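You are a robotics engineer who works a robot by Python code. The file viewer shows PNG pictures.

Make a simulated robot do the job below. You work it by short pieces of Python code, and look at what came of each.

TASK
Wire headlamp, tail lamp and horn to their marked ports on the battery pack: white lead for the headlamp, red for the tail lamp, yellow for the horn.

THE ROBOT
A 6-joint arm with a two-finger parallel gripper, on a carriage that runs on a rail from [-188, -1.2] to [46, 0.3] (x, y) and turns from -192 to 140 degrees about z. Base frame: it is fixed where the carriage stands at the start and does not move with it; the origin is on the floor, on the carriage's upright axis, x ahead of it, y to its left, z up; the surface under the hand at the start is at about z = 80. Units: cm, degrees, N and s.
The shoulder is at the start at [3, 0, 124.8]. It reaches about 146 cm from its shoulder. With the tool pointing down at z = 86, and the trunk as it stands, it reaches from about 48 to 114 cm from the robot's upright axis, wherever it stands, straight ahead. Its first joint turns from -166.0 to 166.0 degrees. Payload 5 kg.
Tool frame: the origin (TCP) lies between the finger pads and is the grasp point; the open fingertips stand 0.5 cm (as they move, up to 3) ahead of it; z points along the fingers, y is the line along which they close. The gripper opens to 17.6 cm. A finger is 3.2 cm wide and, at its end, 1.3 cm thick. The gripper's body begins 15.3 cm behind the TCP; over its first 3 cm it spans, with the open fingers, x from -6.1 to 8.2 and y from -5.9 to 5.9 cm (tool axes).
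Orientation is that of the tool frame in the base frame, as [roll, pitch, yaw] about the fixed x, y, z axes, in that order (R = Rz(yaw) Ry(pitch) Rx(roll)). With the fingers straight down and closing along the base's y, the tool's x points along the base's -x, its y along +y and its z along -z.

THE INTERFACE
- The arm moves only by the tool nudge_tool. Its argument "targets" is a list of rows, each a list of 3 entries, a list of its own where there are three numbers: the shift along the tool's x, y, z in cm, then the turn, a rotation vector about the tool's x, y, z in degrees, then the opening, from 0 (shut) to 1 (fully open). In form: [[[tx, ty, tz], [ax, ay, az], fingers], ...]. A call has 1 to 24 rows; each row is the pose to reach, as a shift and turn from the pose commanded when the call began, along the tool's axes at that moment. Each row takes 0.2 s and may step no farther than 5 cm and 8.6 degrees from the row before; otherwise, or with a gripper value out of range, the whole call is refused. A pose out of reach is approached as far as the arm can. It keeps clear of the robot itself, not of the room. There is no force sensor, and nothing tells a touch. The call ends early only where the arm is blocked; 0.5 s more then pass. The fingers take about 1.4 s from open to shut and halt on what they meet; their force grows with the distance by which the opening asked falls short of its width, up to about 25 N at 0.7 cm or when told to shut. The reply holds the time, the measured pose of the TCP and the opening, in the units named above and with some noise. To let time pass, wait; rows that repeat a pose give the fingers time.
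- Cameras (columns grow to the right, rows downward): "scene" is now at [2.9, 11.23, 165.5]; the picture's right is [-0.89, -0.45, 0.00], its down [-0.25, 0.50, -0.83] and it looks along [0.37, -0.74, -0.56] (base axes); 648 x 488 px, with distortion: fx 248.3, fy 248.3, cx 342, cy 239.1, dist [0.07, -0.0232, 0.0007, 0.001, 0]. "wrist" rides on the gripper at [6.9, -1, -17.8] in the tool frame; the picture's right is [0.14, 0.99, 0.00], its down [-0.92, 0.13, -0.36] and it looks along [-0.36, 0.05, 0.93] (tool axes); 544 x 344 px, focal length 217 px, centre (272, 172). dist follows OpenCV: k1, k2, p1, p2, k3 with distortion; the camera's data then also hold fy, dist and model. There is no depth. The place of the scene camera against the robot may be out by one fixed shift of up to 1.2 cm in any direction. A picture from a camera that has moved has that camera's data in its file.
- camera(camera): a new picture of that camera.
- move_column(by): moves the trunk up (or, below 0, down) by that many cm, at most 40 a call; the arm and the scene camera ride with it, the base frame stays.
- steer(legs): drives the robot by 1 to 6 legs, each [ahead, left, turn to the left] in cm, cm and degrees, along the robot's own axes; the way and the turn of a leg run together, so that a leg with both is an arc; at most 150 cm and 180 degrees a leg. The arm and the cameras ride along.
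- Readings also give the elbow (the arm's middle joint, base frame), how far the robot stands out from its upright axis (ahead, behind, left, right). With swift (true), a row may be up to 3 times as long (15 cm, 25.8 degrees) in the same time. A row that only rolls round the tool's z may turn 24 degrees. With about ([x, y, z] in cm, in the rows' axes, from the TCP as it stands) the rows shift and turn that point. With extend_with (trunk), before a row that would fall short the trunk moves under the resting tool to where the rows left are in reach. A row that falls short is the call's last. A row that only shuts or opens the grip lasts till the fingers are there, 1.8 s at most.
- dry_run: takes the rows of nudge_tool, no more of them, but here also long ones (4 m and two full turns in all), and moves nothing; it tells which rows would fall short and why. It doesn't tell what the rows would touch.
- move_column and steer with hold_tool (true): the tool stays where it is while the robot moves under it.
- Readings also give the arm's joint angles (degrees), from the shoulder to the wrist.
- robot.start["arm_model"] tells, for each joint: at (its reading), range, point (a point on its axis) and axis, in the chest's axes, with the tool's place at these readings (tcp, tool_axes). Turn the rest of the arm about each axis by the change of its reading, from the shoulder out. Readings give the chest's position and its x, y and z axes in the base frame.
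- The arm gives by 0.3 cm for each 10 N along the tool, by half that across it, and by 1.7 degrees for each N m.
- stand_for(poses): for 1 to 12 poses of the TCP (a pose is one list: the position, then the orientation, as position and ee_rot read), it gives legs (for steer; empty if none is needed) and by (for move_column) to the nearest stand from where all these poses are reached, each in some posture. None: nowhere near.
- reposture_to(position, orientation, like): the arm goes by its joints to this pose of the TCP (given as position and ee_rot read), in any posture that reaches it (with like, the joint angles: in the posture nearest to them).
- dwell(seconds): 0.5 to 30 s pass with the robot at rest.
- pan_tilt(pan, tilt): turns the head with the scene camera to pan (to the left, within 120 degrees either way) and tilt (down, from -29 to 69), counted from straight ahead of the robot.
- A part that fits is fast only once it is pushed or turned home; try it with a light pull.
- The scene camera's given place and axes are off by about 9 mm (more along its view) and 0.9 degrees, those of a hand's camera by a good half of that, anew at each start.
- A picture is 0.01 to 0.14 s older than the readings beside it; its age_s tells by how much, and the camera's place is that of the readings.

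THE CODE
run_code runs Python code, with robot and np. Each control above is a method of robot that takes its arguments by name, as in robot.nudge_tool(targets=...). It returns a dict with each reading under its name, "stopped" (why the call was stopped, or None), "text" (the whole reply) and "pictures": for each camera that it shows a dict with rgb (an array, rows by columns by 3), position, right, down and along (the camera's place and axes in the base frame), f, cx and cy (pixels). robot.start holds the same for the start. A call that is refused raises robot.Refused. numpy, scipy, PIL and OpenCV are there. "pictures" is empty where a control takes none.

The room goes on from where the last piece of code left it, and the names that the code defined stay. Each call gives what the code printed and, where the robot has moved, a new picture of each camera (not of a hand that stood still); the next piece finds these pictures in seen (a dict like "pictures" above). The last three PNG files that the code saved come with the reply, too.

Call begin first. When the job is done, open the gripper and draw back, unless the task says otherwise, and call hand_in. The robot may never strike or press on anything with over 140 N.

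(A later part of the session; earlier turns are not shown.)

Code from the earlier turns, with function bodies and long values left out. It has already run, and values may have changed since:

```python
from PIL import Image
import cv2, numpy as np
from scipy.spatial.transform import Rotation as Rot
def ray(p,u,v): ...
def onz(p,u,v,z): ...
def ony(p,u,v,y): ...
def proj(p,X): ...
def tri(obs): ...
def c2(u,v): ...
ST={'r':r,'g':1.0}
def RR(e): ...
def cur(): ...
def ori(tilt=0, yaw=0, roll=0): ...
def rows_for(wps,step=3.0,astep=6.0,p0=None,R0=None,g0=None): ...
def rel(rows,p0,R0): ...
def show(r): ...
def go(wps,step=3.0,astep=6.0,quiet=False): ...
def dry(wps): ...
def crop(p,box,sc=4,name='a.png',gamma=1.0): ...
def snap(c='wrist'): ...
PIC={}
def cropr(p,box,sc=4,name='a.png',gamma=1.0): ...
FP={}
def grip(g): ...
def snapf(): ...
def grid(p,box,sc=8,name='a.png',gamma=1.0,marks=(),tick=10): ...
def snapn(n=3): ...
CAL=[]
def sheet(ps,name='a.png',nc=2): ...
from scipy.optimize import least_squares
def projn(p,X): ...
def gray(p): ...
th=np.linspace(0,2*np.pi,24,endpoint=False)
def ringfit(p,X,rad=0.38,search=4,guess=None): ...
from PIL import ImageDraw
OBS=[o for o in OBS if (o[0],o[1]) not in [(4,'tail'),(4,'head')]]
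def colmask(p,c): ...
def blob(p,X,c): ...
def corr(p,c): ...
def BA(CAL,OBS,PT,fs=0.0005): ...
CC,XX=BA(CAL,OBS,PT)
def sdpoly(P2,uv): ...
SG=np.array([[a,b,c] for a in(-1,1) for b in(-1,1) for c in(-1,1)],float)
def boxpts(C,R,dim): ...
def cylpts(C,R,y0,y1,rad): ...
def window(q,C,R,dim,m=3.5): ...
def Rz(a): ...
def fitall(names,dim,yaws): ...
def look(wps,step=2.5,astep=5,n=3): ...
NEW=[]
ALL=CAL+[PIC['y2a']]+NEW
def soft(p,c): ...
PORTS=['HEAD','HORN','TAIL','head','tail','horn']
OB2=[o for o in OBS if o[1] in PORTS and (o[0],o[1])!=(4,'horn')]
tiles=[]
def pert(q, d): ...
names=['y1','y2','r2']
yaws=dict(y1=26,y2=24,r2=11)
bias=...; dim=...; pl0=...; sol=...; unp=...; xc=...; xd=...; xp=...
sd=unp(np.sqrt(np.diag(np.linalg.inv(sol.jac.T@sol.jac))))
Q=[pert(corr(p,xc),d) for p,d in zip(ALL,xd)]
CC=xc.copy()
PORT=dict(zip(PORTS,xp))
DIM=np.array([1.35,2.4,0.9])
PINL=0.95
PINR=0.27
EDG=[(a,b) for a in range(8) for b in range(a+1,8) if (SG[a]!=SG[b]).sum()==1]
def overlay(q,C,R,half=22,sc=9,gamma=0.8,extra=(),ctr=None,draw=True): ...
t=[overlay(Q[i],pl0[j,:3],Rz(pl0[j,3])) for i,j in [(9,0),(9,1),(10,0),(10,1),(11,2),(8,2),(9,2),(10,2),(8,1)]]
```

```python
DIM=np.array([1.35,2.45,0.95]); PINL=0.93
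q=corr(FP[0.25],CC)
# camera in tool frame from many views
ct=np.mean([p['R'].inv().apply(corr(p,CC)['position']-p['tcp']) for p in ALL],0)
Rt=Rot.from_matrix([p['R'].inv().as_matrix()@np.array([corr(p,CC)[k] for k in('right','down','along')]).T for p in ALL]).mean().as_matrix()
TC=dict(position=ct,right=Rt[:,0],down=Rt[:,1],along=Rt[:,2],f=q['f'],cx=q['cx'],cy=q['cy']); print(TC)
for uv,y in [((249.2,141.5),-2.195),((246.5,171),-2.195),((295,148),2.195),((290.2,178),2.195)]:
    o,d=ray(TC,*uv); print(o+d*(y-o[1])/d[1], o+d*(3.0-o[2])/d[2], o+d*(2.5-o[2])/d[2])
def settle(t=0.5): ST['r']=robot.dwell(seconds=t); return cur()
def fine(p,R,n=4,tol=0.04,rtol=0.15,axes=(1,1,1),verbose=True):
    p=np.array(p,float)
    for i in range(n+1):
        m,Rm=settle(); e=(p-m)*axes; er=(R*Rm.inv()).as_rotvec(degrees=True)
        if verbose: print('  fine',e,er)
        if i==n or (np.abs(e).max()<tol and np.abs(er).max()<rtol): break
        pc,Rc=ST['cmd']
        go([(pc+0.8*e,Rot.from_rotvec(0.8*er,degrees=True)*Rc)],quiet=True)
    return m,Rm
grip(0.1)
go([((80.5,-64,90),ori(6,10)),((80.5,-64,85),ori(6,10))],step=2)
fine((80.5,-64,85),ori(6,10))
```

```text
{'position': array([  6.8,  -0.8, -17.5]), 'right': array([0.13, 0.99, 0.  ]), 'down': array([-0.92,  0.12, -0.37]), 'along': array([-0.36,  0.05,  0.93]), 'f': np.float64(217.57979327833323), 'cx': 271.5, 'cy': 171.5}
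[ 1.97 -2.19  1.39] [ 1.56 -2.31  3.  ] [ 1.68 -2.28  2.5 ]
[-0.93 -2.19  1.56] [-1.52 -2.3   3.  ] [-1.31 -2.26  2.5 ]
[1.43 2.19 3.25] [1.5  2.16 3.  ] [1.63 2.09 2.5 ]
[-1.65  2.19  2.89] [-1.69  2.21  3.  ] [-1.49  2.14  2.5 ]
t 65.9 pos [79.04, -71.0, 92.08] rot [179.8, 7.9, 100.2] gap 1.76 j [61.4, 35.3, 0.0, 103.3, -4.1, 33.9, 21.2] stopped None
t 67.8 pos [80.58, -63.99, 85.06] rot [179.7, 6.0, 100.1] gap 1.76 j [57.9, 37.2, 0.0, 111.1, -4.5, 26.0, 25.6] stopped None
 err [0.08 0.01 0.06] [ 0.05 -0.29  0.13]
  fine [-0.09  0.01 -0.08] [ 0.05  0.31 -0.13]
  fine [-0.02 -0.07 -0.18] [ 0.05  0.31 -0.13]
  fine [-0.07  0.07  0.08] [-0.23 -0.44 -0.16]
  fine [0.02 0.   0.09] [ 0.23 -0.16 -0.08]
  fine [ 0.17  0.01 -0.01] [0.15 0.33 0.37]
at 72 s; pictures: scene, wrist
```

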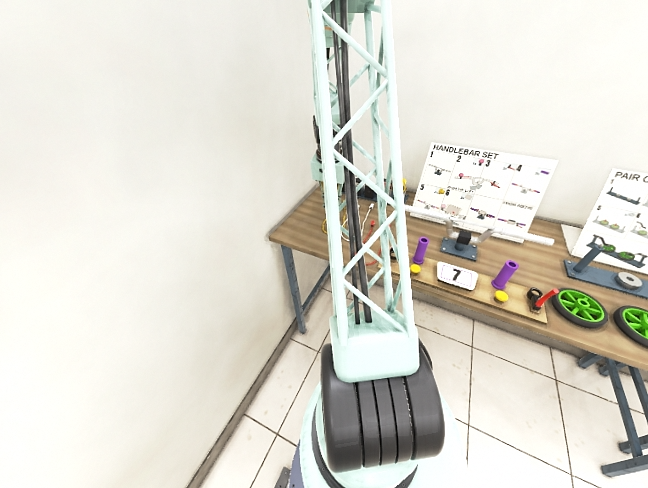

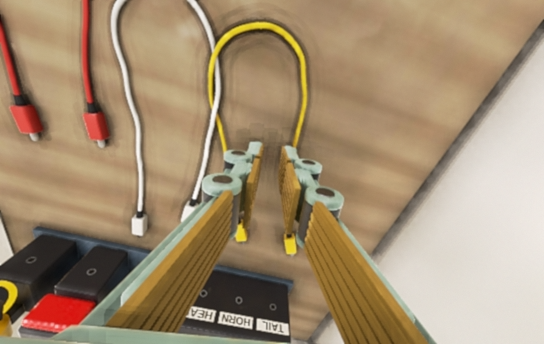

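```python
def mv(d,step=0.5,t=0.5):
    pc,Rc=ST['cmd']; go([(pc+np.array(d,float),Rc)],step=step,quiet=True); return settle(t)
m,_=mv((0,0,-0.8))
for i in range(14):
    m,Rm=mv((0,0,-0.1)); e=m-ST['cmd'][0]
    print(ST['cmd'][0],m,e,ST['r']['ee_rot'],ST['r']['finger_gap'])
    if i==0: e0=e
    if e[2]-e0[2]>0.25: break
PIC['touch']=snapn(2)
m,_=mv((0,0,2.0)); print(m,ST['cmd'][0])
grid(PIC['touch'],(210,110,350,220),7)
```

```text
[ 80.37 -63.99  84.03] [ 80.38 -63.88  84.21] [0.01 0.11 0.18] [179.7, 6.2, 99.6] 1.76
[ 80.37 -63.99  83.93] [ 80.49 -63.96  84.03] [0.12 0.03 0.1 ] [179.7, 6.2, 99.6] 1.76
[ 80.37 -63.99  83.83] [ 80.49 -63.96  84.03] [0.12 0.03 0.2 ] [179.7, 6.2, 99.6] 1.76
[ 80.37 -63.99  83.73] [ 80.48 -64.    83.81] [ 0.11 -0.01  0.08] [179.7, 6.2, 99.6] 1.76
[ 80.37 -63.99  83.63] [ 80.46 -63.86  83.78] [0.09 0.13 0.15] [179.7, 6.2, 99.6] 1.76
[ 80.37 -63.99  83.53] [ 80.42 -63.92  83.61] [0.05 0.07 0.08] [179.7, 6.2, 99.6] 1.76
[ 80.37 -63.99  83.43] [ 80.46 -63.97  83.45] [0.09 0.02 0.02] [179.7, 6.2, 99.6] 1.76
[ 80.37 -63.99  83.33] [ 80.38 -63.93  83.47] [0.01 0.06 0.14] [179.7, 6.2, 99.6] 1.76
[ 80.37 -63.99  83.23] [ 80.41 -64.01  83.27] [ 0.04 -0.02  0.04] [179.7, 6.2, 99.6] 1.76
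[ 80.37 -63.99  83.13] [ 80.45 -63.93  83.2 ] [0.08 0.06 0.07] [179.7, 6.2, 99.6] 1.76
[ 80.37 -63.99  83.03] [ 80.55 -64.08  83.1 ] [ 0.18 -0.09  0.07] [179.7, 6.2, 99.6] 1.76
[ 80.37 -63.99  82.93] [ 80.41 -63.87  83.23] [0.04 0.12 0.3 ] [179.7, 6.2, 99.6] 1.76
[ 80.37 -63.99  82.83] [ 80.46 -63.91  82.88] [0.09 0.08 0.05] [179.7, 6.2, 99.6] 1.76
[ 80.37 -63.99  82.73] [ 80.46 -63.91  82.87] [0.09 0.08 0.14] [179.8, 6.1, 99.6] 1.76
[ 80.52 -63.92  84.79] [ 80.37 -63.99  84.73]
at 88 s; pictures: scene, wrist, a.png
```

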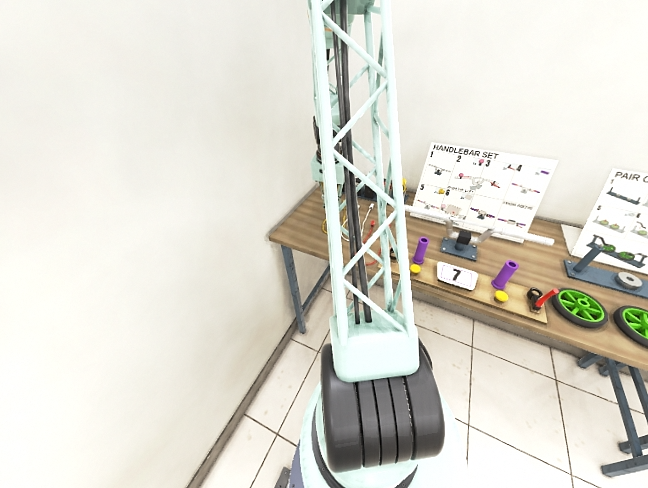

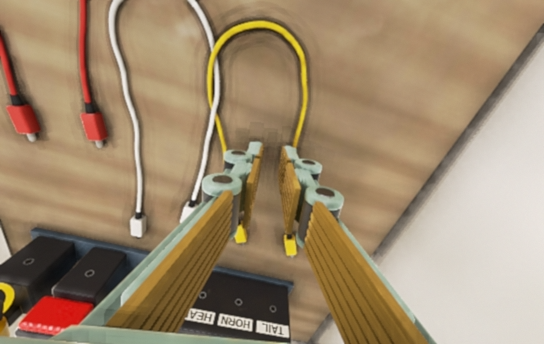

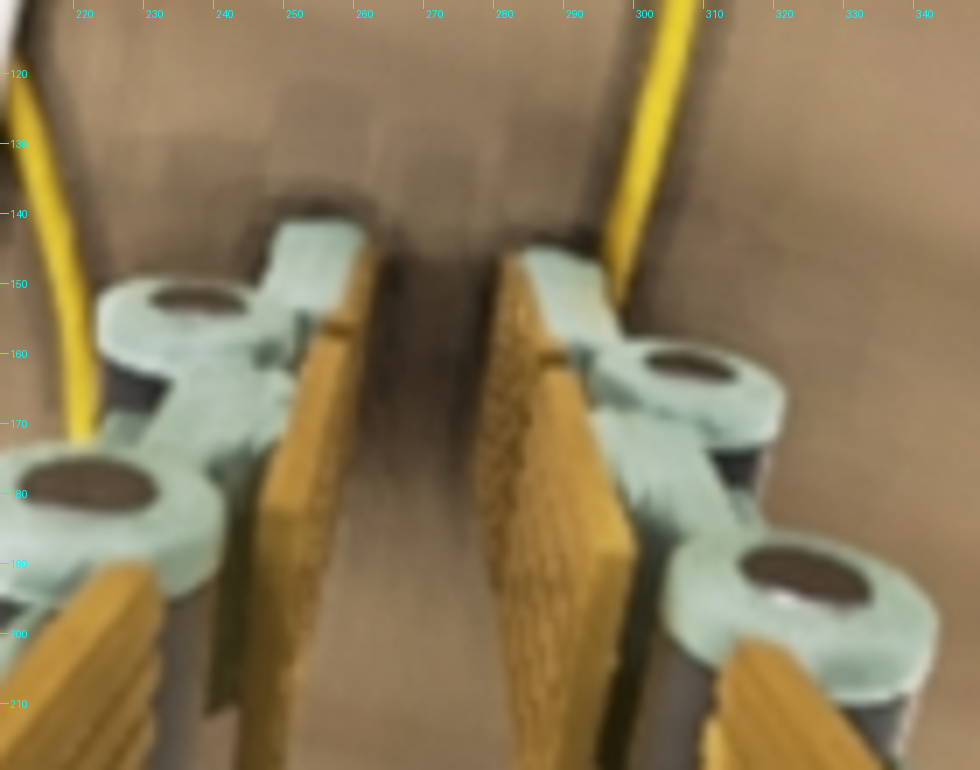

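```python
def ringres(p,keys,search=3):
    q=corr(p,CC); out={}
    for k in keys:
        uv,S=ringfit(q,PORT[k],search=search); out[k]=(uv-projn(q,PORT[k])[0],S)
    return out
def pr(o): return ' '.join(f'{k}:{v[0]} ({v[1]:.0f})' for k,v in o.items())
print(pr(ringres(PIC['touch'],['HORN','TAIL','tail'])))
print(pr(ringres(snapn(2),['HORN','TAIL','tail'])))
m,_=mv((0,0,-1.2))
for i in range(7):
    m,Rm=mv((0,0,-0.2)); e=m-ST['cmd'][0]
    print(ST['cmd'][0],m,e,ST['r']['ee_rot'],ST['r']['finger_gap'],pr(ringres(snapn(2),['HORN','TAIL','tail'])))
    if e[2]>0.33: break
m,_=mv((0,0,3.0)); print(m,ST['cmd'][0])
```

```text
HORN:[-1.49  1.  ] (60) TAIL:[-1.35  1.03] (55) tail:[-2.34  1.  ] (53)
HORN:[-0.92 -0.73] (47) TAIL:[-0.8  -0.61] (39) tail:[-1.86 -0.92] (44)
[ 80.37 -63.99  83.33] [ 80.52 -63.95  83.27] [ 0.15  0.04 -0.06] [179.7, 6.1, 99.6] 1.76 HORN:[-1.13  0.44] (59) TAIL:[-1.03  0.54] (52) tail:[-1.86  0.46] (51)
[ 80.37 -63.99  83.13] [ 80.33 -63.99  83.19] [-0.04  0.    0.06] [179.7, 6.1, 99.6] 1.76 HORN:[-1.08  0.8 ] (53) TAIL:[-0.86  0.6 ] (55) tail:[-2.47  1.02] (50)
[ 80.37 -63.99  82.93] [ 80.29 -64.08  83.07] [-0.08 -0.09  0.14] [179.7, 6.1, 99.6] 1.76 HORN:[-0.16  0.8 ] (58) TAIL:[-0.06  0.7 ] (51) tail:[-0.84  1.08] (50)
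[ 80.37 -63.99  82.73] [ 80.26 -64.05  82.9 ] [-0.11 -0.06  0.17] [179.7, 6.1, 99.6] 1.72 HORN:[-0.86 -0.17] (55) TAIL:[-0.91 -0.28] (54) tail:[-1.02 -0.08] (53)
[ 80.37 -63.99  82.53] [ 80.26 -64.05  82.89] [-0.11 -0.06  0.36] [179.8, 6.0, 99.6] 1.72 HORN:[-0.83 -0.2 ] (59) TAIL:[-0.94 -0.21] (56) tail:[-0.99 -0.12] (54)
[ 80.41 -64.02  85.67] [ 80.37 -63.99  85.53]
at 97 s; pictures: scene, wrist
```

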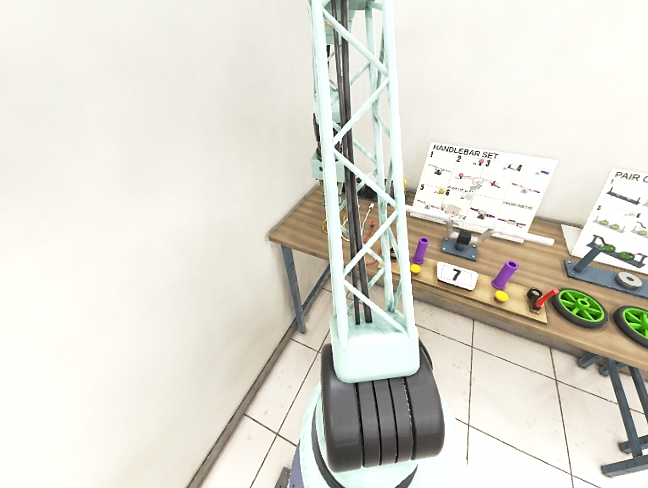

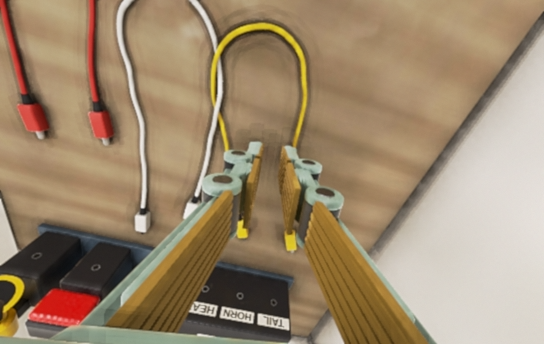

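```python
FREE=set(PORTS)
def camof(tcp,R):
    M=R.as_matrix(); q=dict(TC); q['position']=tcp+M@TC['position']
    for k in('right','down','along'): q[k]=M@TC[k]
    return q
def toolof(q):
    Rc=np.array([q['right'],q['down'],q['along']]).T; R=Rot.from_matrix(Rc@Rt.T)
    return q['position']-R.apply(TC['position']),R
def locate(p,keys=None,verbose=True,smin=14,manual=None):
    q=corr(p,CC); ob=[]
    for k in (keys if keys is not None else FREE):
        c=projn(q,PORT[k])[0]
        if not(8<c[0]<536 and 8<c[1]<336): continue
        uv,S=ringfit(q,PORT[k],search=3.5)
        u,v=int(round(uv[0])),int(round(uv[1])); patch=q['rgb'][v-4:v+5,u-6:u+7].astype(float)
        col=np.abs(patch[...,0]-patch[...,2]).max(); 
        if S>smin and col<32 and np.median(patch)<110: ob.append((k,uv,S))
    def res(d): 
        qq=pert(q,d)
        return np.concatenate([d[:3]/0.08,d[3:]/0.12]+[(projn(qq,PORT[k])[0]-uv)/0.15 for k,uv,S in ob])
    d=least_squares(res,np.zeros(6),loss='soft_l1',f_scale=2).x; qq=pert(q,d)
    qq['t'],qq['Rt']=toolof(qq); qq['ob']=ob
    if verbose: print('loc d',d,' '.join(f'{k}{projn(qq,PORT[k])[0]-uv}({S:.0f})' for k,uv,S in sorted(ob,key=lambda o:o[0])),'tcp',qq['t'])
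    return qq
BIAS=dict(y=1.1,r=0.4,w=0.0)
def fitplug(q,C,yaw,c,z=80.79):
    v=np.array([C[0],C[1],yaw],float); M=soft(q,c)
    for it in range(3):
        uv=window(q,np.r_[v[:2],z],Rz(v[2]),DIM,3.0); m=M[uv[:,1],uv[:,0]]
        f=lambda x:1/(1+np.exp((sdpoly(projn(q,boxpts(np.r_[x[:2],z],Rz(x[2]),DIM)),uv)-BIAS[c])/0.45))-m
        v=least_squares(f,v,x_scale=[.1,.1,2],loss='soft_l1',f_scale=0.3).x
    return np.r_[v[:2],z],v[2]
def grasp_pose(C,yaw,tilt=6,off=0.8,z=83.12):
    R=ori(tilt,yaw); G=np.array(C)+Rz(yaw).apply([0,off,0]); zt=R.apply([0,0,1])
    return G+zt*(z-G[2])/zt[2],R
def stack(t,nc,name='a.png'):
    t=list(t)
    while len(t)%nc: t.append(np.zeros_like(t[0]))
    Image.fromarray(np.vstack([np.hstack(t[i:i+nc]) for i in range(0,len(t),nc)])).save(name)
C,yaw=pl0[1,:3].copy(),pl0[1,3]
gp,gR=grasp_pose(C,yaw)
go([((80.4,-64,88),None)]); grip(0.19)
p=look([(gp+[0,0,4],gR),(gp+[0,0,1.8],gR)],step=2)
q=locate(p); C,yaw=fitplug(q,C,yaw,'y'); print(C,yaw, 'in tool',q['Rt'].inv().apply(C-q['t']))
stack([overlay(q,C,Rz(yaw),half=45,sc=9)],1)
```

```text
t 97.4 pos [80.58, -64.0, 88.06] rot [179.6, 6.3, 99.6] gap 1.77 j [58.0, 35.1, 0.0, 110.6, -4.2, 28.6, 25.6] stopped None
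 err [0.18 0.   0.06] [-0.31 -0.46  0.04]
t 98.1 pos [80.59, -63.98, 88.1] rot [179.8, 5.7, 99.7] gap 3.37 j [58.0, 35.2, 0.0, 110.1, -4.0, 29.4, 25.3] stopped None
t 100.2 pos [79.48, -74.45, 85.22] rot [179.9, 6.1, 115.4] gap 3.37 j [63.1, 42.1, 0.0, 99.1, -0.1, 32.7, 1.1] stopped None
 err [0.05 0.   0.3 ] [-0.05 -0.13  0.12]
loc d [ 0.06 -0.05  0.05 -0.02 -0.08  0.02] HORN[-0.01  0.04](40) TAIL[ 0.05 -0.02](38) head[-0.13  0.05](59) tail[ 0.08 -0.04](66) tcp [ 79.49 -74.41  85.03]
[ 79.84 -75.25  80.79] 23.640470178690244 in tool [-0.45 -0.05  4.31]
at 101 s; pictures: scene, wrist, a.png
```

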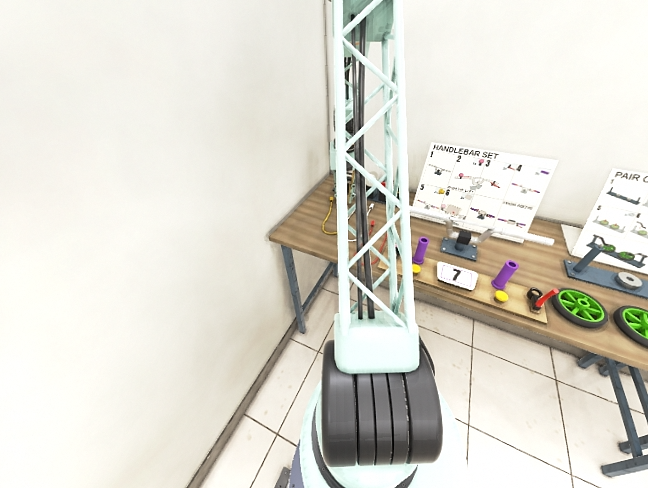

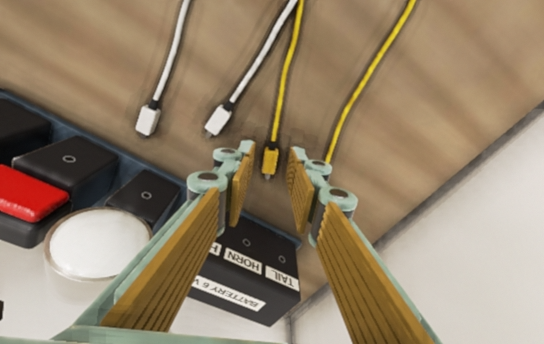

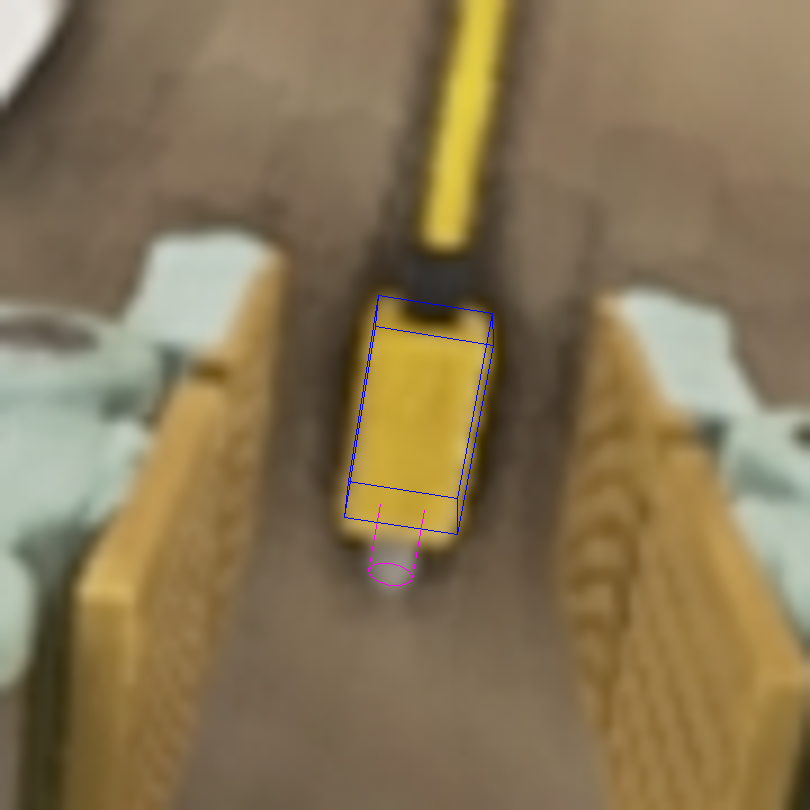

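```python
C,yaw=pl0[1,:3].copy(),25.0
def descend(gp,gR):
    go([(gp+[0,0,0.3],gR)],step=0.6,quiet=True); m,_=settle(0.8)
    for i in range(3):
        e=gp-m
        if abs(e[2])<0.07 and np.abs(e[:2]).max()<0.15: break
        m,_=mv(0.8*e*[np.abs(e[0])>0.12,np.abs(e[1])>0.12,1],t=0.8)
    print('at',m,'want',gp,'cmd',ST['cmd'][0])
descend(gp,gR)
q0=locate(snapn(3))
grip(0.0); settle(0.8)
q1=locate(snapn(3))
print(q0['Rt'].inv().apply(C-q0['t']),q1['Rt'].inv().apply(C-q1['t']))
stack([overlay(q,C,Rz(yaw),half=28,sc=10,draw=d) for d in (True,False) for q in (q0,q1)],2)
```

```text
at [ 79.43 -74.4   83.17] want [ 79.43 -74.45  83.12] cmd [ 79.32 -74.45  82.99]
loc d [-0.02 -0.11  0.02 -0.   -0.06  0.02] HORN[ 0.02 -0.02](45) TAIL[0.01 0.01](46) head[-0.12  0.05](59) tail[ 0.07 -0.02](73) tcp [ 79.44 -74.41  83.13]
t 105.0 pos [79.43, -74.4, 83.16] rot [179.9, 6.1, 115.4] gap 1.33 j [63.2, 43.3, 0.0, 99.6, -0.1, 31.0, 1.1] stopped None
loc d [-0.02 -0.11  0.02 -0.   -0.05  0.02] HORN[ 0.02 -0.01](44) TAIL[-0.    0.01](47) head[-0.1   0.03](60) tail[ 0.06 -0.01](73) tcp [ 79.44 -74.41  83.13]
[-0.83 -0.03  2.47] [-0.83 -0.03  2.47]
at 106 s; pictures: scene, wrist, a.png
```

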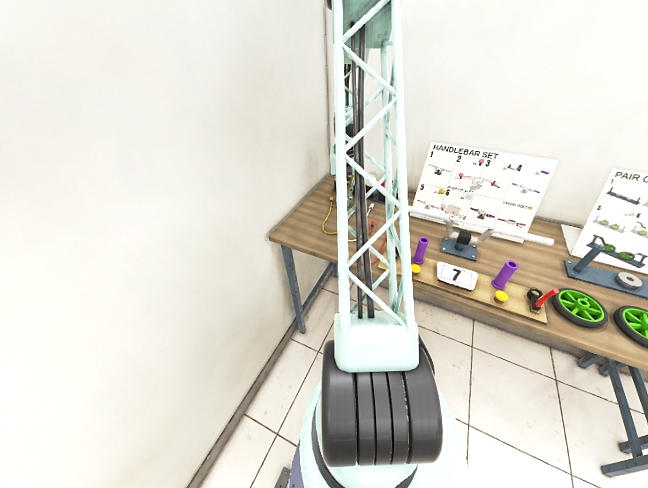

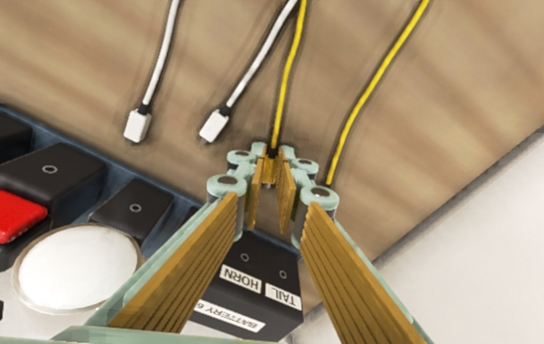

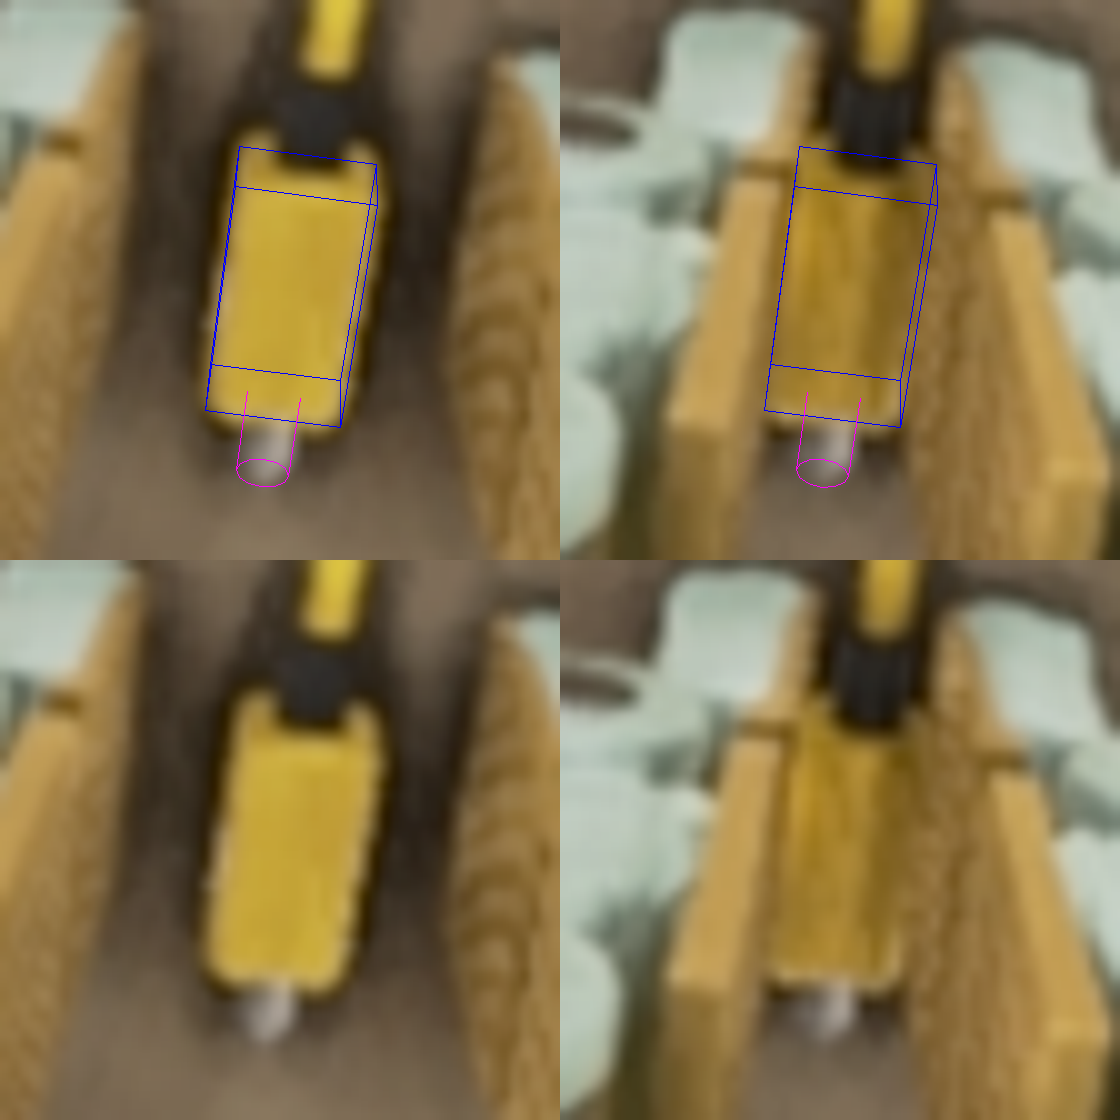

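```python
DIM=np.array([1.35,2.58,0.95]); PINL=0.87
H={}
def sethand(q,C):
    Ct=q['Rt'].inv().apply(C-q['t']); 
    zt=q['Rt'].inv().apply([0,0,1]); zt[1]=0; zt/=np.linalg.norm(zt)   # plug up in tool
    xt=np.array([0,1.,0]); yt=np.cross(zt,xt)
    H['C']=Ct; H['R']=Rot.from_matrix(np.array([xt,yt,zt]).T); print('hand',Ct,H['R'].as_matrix()[:,1])
def tip_t(): return H['C']+H['R'].apply([0,-DIM[1]/2-PINL,0])
def port_pose(k,d,dz=0,dx=0):
    R=H['R'].inv(); return PORT[k]+[dx,d,dz]-R.apply(tip_t()),R
def inhand(q): return q['t']+q['Rt'].apply(H['C']), q['Rt']*H['R']
def status(k,n=3,show_=True,keys=None,half=28):
    q=locate(snapn(n),keys=keys); tip=q['t']+q['Rt'].apply(tip_t()); Cw,Rw=inhand(q)
    print('tip-port',tip-PORT[k],'rot',Rw.as_rotvec(degrees=True),'gap',ST['r']['finger_gap'],'meas-cmd',cur()[0]-ST['cmd'][0])
    if show_: stack([overlay(q,Cw,Rw,half=half,sc=10,extra=[PORT[k]] if d else [],draw=d,ctr=(269,180)) for d in (True,False)],2)
    return q,tip-PORT[k]
sethand(q1,C)
tp,tR=port_pose('HORN',2.0); print(tp)
go([(gp+[0,0,2],gR),(gp+[0.3,-0.5,3.9],gR),(tp,tR)],step=1.0,astep=4); settle(1)
q,e=status('HORN',half=35)
```

```text
hand [-0.83 -0.03  2.47] [ 0.99  0.   -0.11]
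[ 82.12 -78.11  86.92]
t 108.7 pos [82.11, -78.16, 86.99] rot [179.6, 6.0, 90.5] gap 1.25 j [61.7, 44.0, 0.0, 91.2, -3.9, 39.4, 30.2] stopped None
 err [-0.01 -0.05  0.07] [ 0.05 -0.4   0.54]
loc d [-0.09  0.03  0.02 -0.    0.09 -0.06] HORN[-0.06 -0.05](27) head[0.09 0.1 ](49) horn[-0.03 -0.02](19) tail[-0.02 -0.04](23) tcp [ 82.11 -78.16  86.98]
tip-port [0.01 1.95 0.06] rot [-0.   -0.33  0.03] gap 1.25 meas-cmd [0.02 0.03 0.1 ]
at 110 s; pictures: scene, wrist, a.png
```

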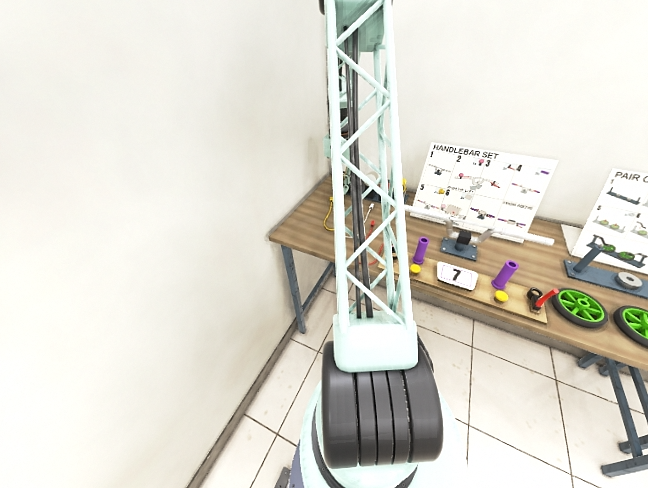

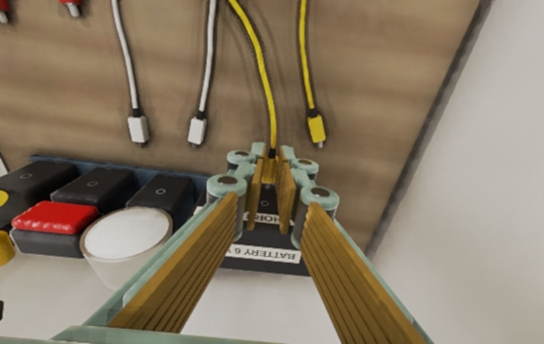

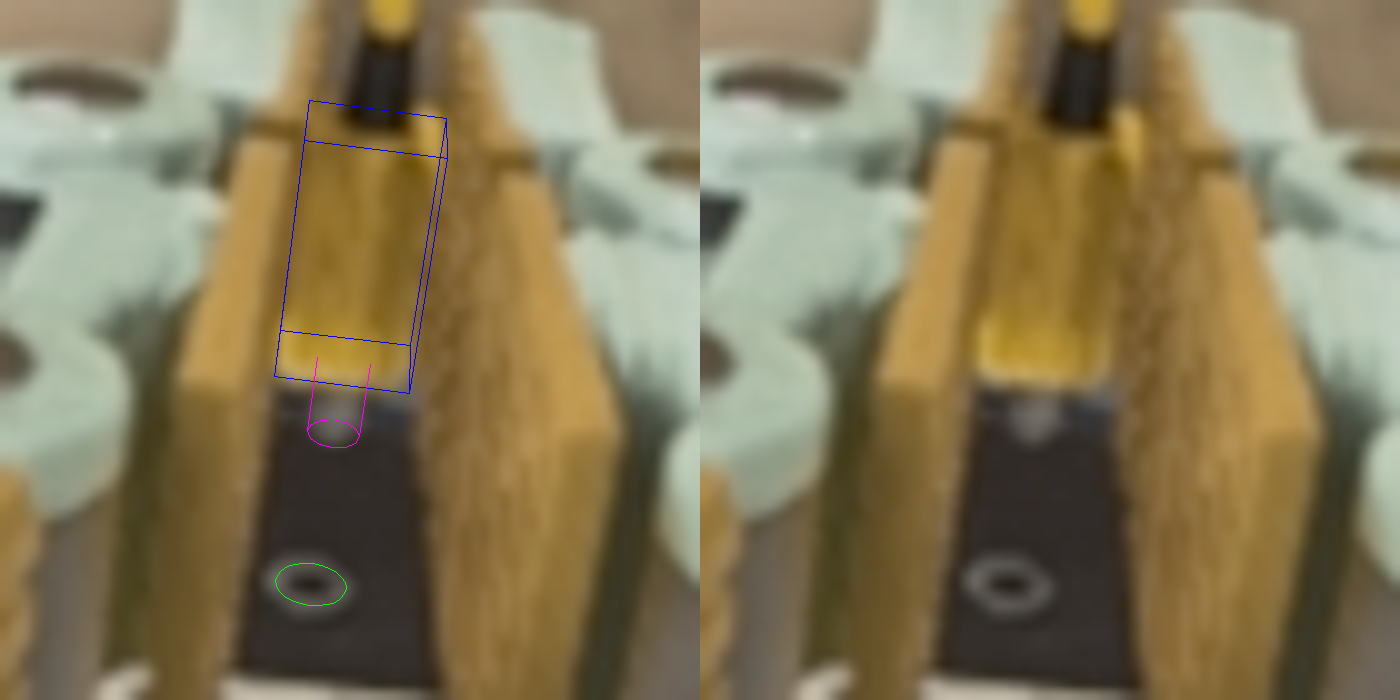

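```python
mv((-e[0],-(e[1]-0.9),-e[2]),step=0.4,t=1.0)
q,e=status('HORN',show_=False)
mv((-e[0],-(e[1]-0.4),-e[2]),step=0.2,t=1.0)
q,e=status('HORN')
```

```text
loc d [ 0.05 -0.01 -0.02  0.   -0.03  0.  ] head[0.01 0.02](41) tail[ 0.01 -0.02](22) tcp [ 82.19 -79.17  86.93]
tip-port [0.08 0.94 0.01] rot [ 0.02 -0.24  0.05] gap 1.25 meas-cmd [ 0.25 -0.11  0.05]
loc d [ 0.   -0.1  -0.03 -0.   -0.09  0.02] head[-0.09  0.08](41) tail[ 0.09 -0.05](24) tcp [ 82.17 -79.66  86.93]
tip-port [0.07 0.45 0.  ] rot [ 0.02 -0.33  0.09] gap 1.25 meas-cmd [0.15 0.04 0.06]
at 114 s; pictures: scene, wrist, a.png
```

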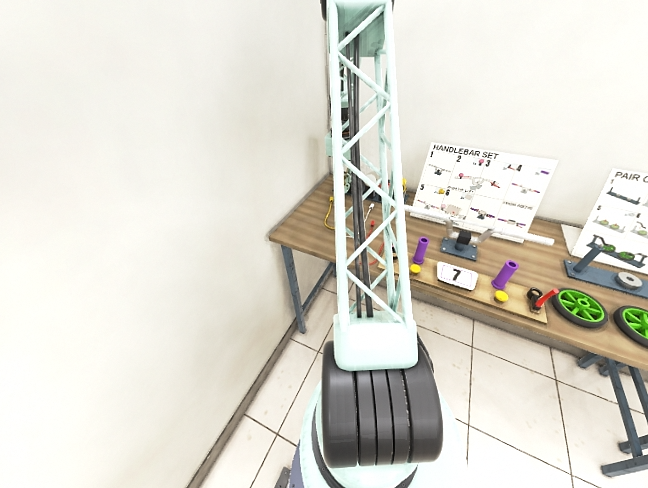

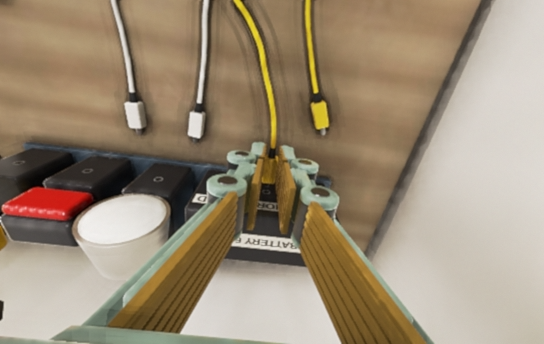

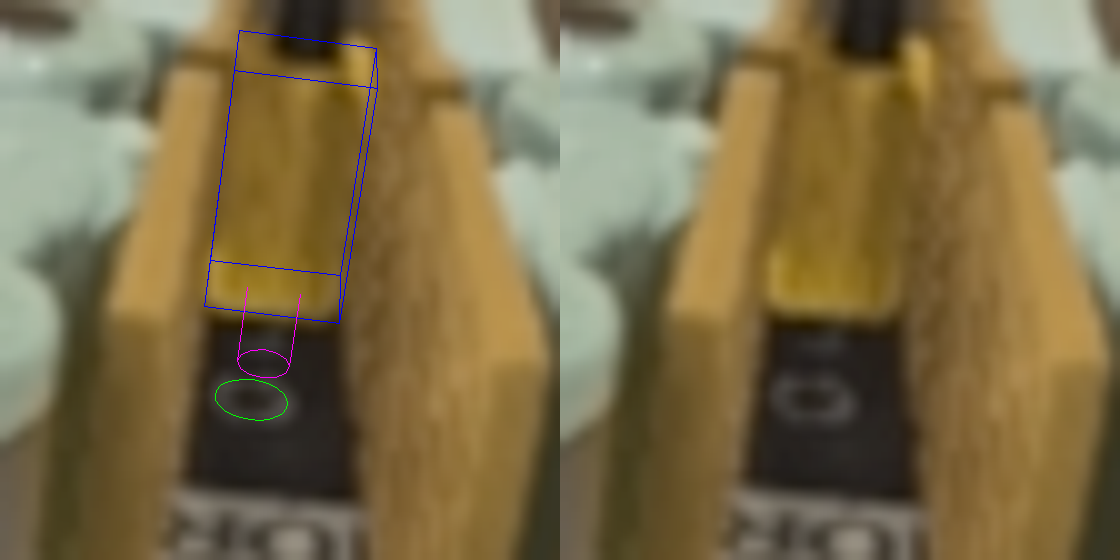

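```python
def push(k,e,steps,lat=True,lag=0.45):
    ims=[]; y0=e[1]; tot=0
    for s_ in steps:
        g=0.7 if (lat and e[1]>0.1) else 0
        mv((-g*e[0],-s_,-g*e[2]),step=0.2,t=0.6); tot+=s_
        q=locate(snapn(2),verbose=False); tip=q['t']+q['Rt'].apply(tip_t()); e=tip-PORT[k]; Cw,Rw=inhand(q)
        print(f'cmd d {y0-tot:.2f}','tip-port',e,'rot',Rw.as_rotvec(degrees=True),'gap',ST['r']['finger_gap'],'meas-cmd',cur()[0]-ST['cmd'][0],[o[0] for o in q['ob']])
        ims.append(overlay(q,Cw,Rw,half=22,sc=7,gamma=0.65,draw=False,ctr=(269,178)))
        if e[1]-(y0-tot)>lag: print('lagging'); break
    stack(ims,4); return q,e
q,e=push('HORN',e,[0.2]*7)
```

```text
cmd d 0.25 tip-port [0.02 0.25 0.05] rot [ 0.07 -0.28  0.07] gap 1.25 meas-cmd [0.31 0.01 0.12] ['tail', 'head']
cmd d 0.05 tip-port [ 0.01 -0.04  0.03] rot [ 0.05 -0.45  0.21] gap 1.25 meas-cmd [ 0.2  -0.05  0.19] ['tail', 'head']
cmd d -0.15 tip-port [ 0.03 -0.11  0.01] rot [ 0.09 -0.38  0.24] gap 1.25 meas-cmd [0.27 0.17 0.12] ['tail', 'head']
cmd d -0.35 tip-port [ 0.08 -0.22  0.08] rot [ 0.18 -0.43  0.27] gap 1.25 meas-cmd [0.12 0.1  0.1 ] ['tail', 'head']
cmd d -0.55 tip-port [ 0.08 -0.31  0.09] rot [ 0.31 -0.5   0.26] gap 1.25 meas-cmd [0.16 0.29 0.26] ['tail', 'head']
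cmd d -0.75 tip-port [ 0.08 -0.41  0.1 ] rot [ 0.29 -0.44  0.23] gap 1.25 meas-cmd [0.23 0.39 0.19] ['tail', 'head']
cmd d -0.95 tip-port [ 0.05 -0.52  0.05] rot [ 0.46 -0.36  0.13] gap 1.25 meas-cmd [0.25 0.46 0.16] ['tail', 'head']
at 122 s; pictures: scene, wrist, a.png
```

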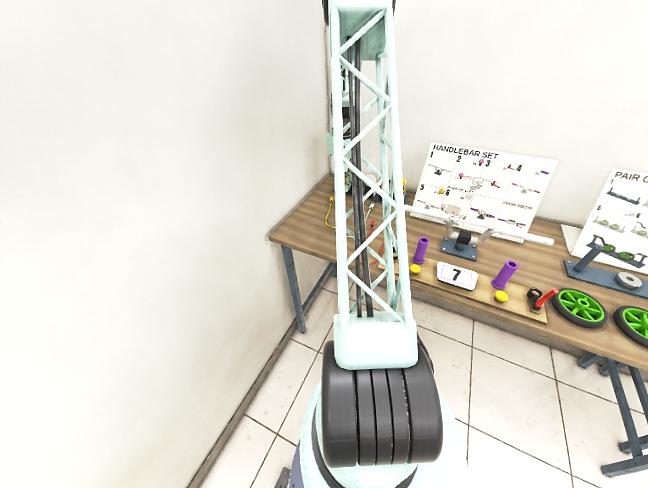

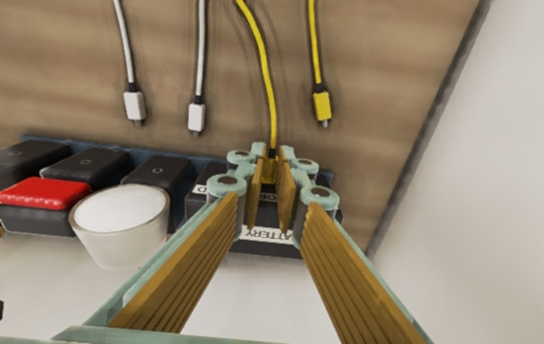

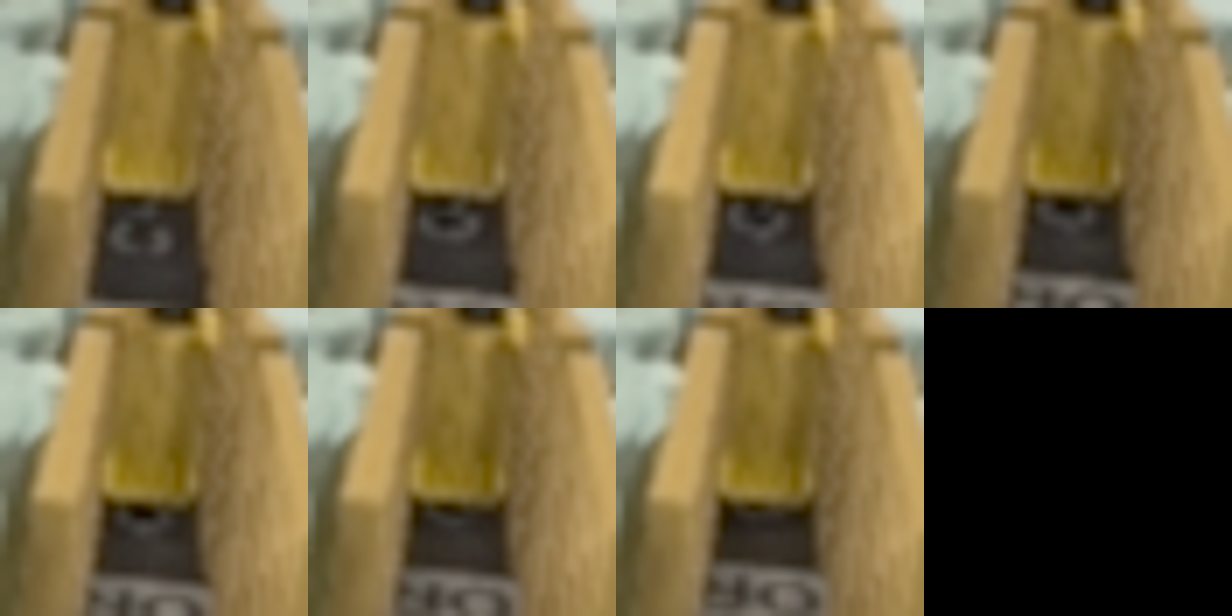

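```python
q,e=push('HORN',e,[0.2]*4,lag=0.5)
```

```text
cmd d -0.72 tip-port [ 0.05 -0.82  0.06] rot [ 0.38 -0.41  0.17] gap 1.25 meas-cmd [0.15 0.3  0.24] ['tail', 'head']
cmd d -0.92 tip-port [ 0.07 -0.93  0.07] rot [ 0.59 -0.2   0.29] gap 1.25 meas-cmd [0.22 0.46 0.18] ['tail', 'head']
cmd d -1.12 tip-port [ 0.04 -0.95  0.02] rot [ 0.83 -0.12  0.27] gap 1.25 meas-cmd [0.23 0.65 0.19] ['tail', 'head']
cmd d -1.32 tip-port [ 0.05 -0.95  0.06] rot [ 0.83 -0.29  0.32] gap 1.25 meas-cmd [0.22 0.84 0.19] ['tail', 'head']
at 126 s; pictures: scene, wrist, a.png
```

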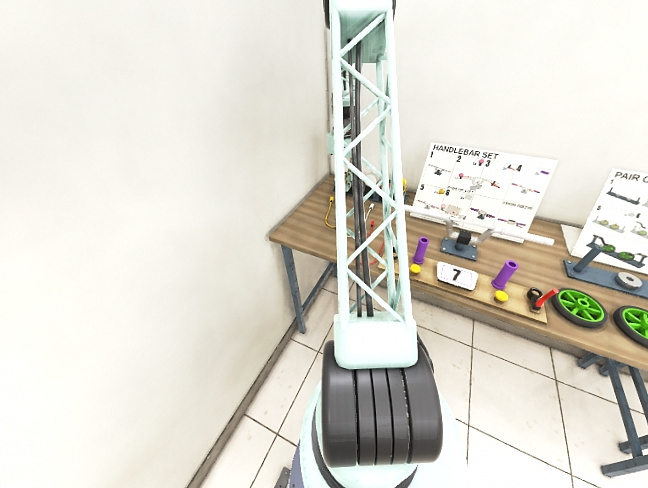

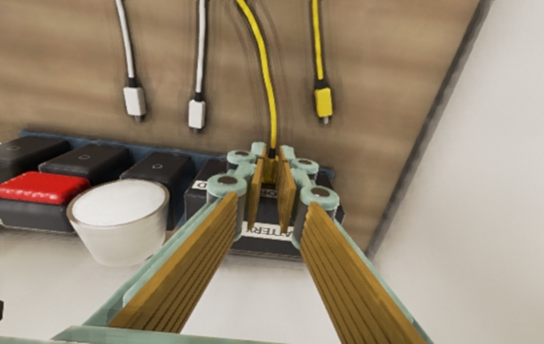

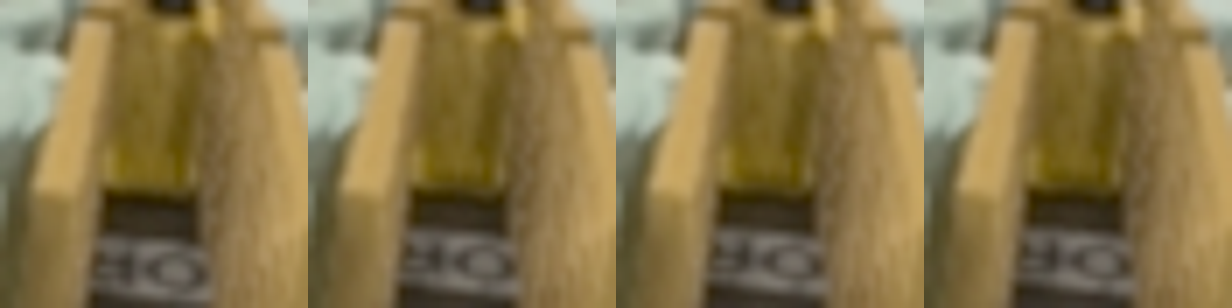

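```python
q,e=push('HORN',e,[-0.4,-0.4,-0.2,-0.1,0.4,0.4,-0.35],lat=False,lag=5)
```

```text
cmd d -0.55 tip-port [ 0.05 -0.95  0.05] rot [ 0.52 -0.21  0.26] gap 1.25 meas-cmd [0.23 0.45 0.17] ['tail', 'head']
cmd d -0.15 tip-port [ 0.07 -0.93  0.09] rot [ 0.12 -0.38  0.36] gap 1.25 meas-cmd [0.21 0.07 0.15] ['tail', 'head']
cmd d 0.05 tip-port [ 0.04 -0.94  0.06] rot [-0.27 -0.39  0.39] gap 1.25 meas-cmd [ 0.21 -0.11  0.13] ['tail', 'head']
cmd d 0.15 tip-port [ 0.04 -0.94  0.05] rot [-0.29 -0.39  0.38] gap 1.25 meas-cmd [ 0.21 -0.21  0.13] ['tail', 'head']
cmd d -0.25 tip-port [ 0.05 -0.94  0.06] rot [ 0.21 -0.29  0.37] gap 1.32 meas-cmd [0.22 0.17 0.16] ['tail', 'head']
cmd d -0.65 tip-port [ 0.04 -0.97  0.03] rot [ 0.65 -0.23  0.28] gap 1.32 meas-cmd [0.22 0.55 0.18] ['tail', 'head']
cmd d -0.30 tip-port [ 0.01 -0.97  0.01] rot [ 0.34 -0.34  0.39] gap 1.32 meas-cmd [0.21 0.21 0.16] ['tail', 'head']
at 134 s; pictures: scene, wrist, a.png
```

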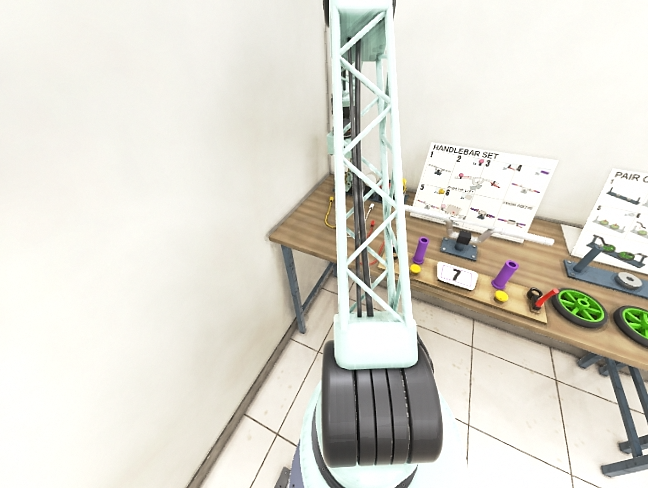

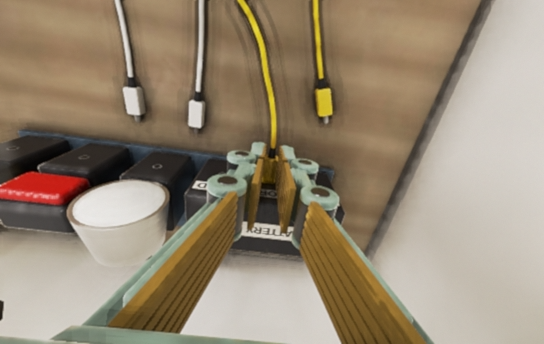

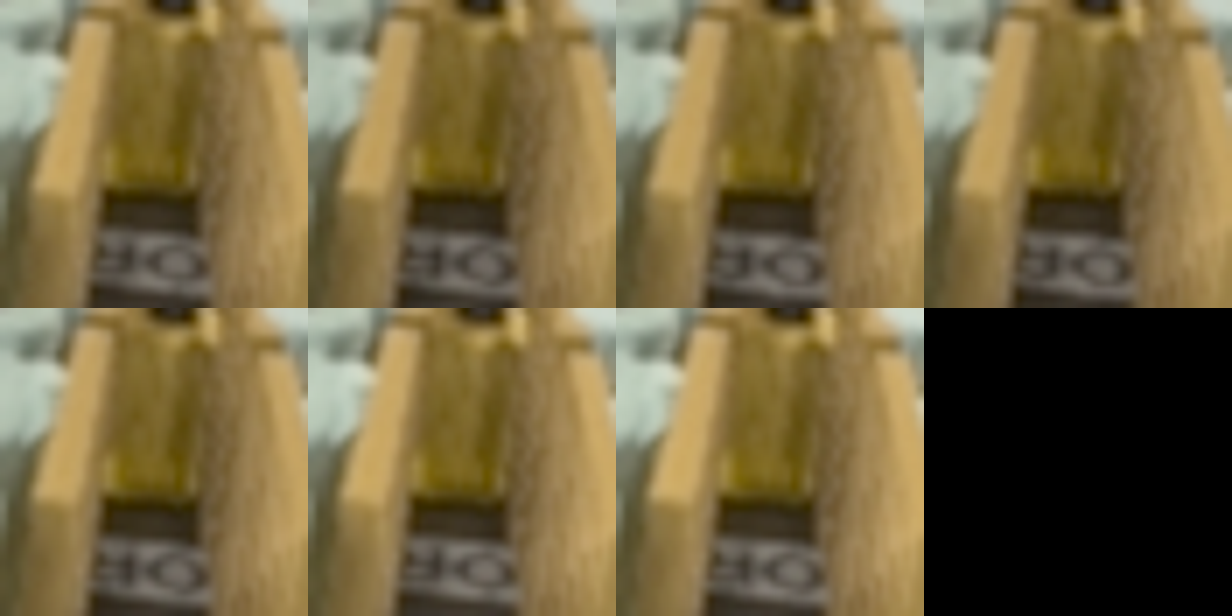

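```python
def release():
    e=cur()[0]-ST['cmd'][0]
    mv((0,max(0,e[1]-0.05),0),t=0.5)
    grip(0.17); settle(0.5)
    pc,Rc=ST['cmd']; go([(pc+[0,0.4,1.6],Rc),(pc+[0,1.5,4],Rc)],step=1.0); settle(0.8)
release(); FREE.discard('HORN')
q=locate(snapn(3))
def seated(k): return PORT[k]+[0,DIM[1]/2,0]
t=[overlay(q,seated('HORN'),Rz(0),half=28,sc=10,draw=d) for d in (True,False)]
C=np.array([73.3,-74.4,80.79])
C,yaw=fitplug(q,C,-3,'w'); print(C,yaw)
t+=[overlay(q,C,Rz(yaw),half=28,sc=10,draw=d) for d in (True,False)]
stack(t,2)
```

```text
t 135.7 pos [82.02, -81.09, 87.02] rot [179.6, 5.9, 90.4] gap 3.02 j [62.7, 45.9, 0.0, 87.0, -3.5, 41.6, 29.0] stopped None
t 137.7 pos [81.97, -79.6, 90.91] rot [179.6, 6.0, 90.4] gap 3.02 j [62.3, 42.9, 0.0, 88.1, -3.5, 43.6, 29.3] stopped None
 err [ 0.01 -0.01  0.1 ] [ 0.05 -0.4   0.44]
loc d [-0.07  0.05  0.    0.01  0.02 -0.03] head[-0.02 -0.02](15) tcp [ 82.02 -79.66  90.86]
[ 73.34 -69.84  80.79] 75.0927404657255
at 138 s; pictures: scene, wrist, a.png
```

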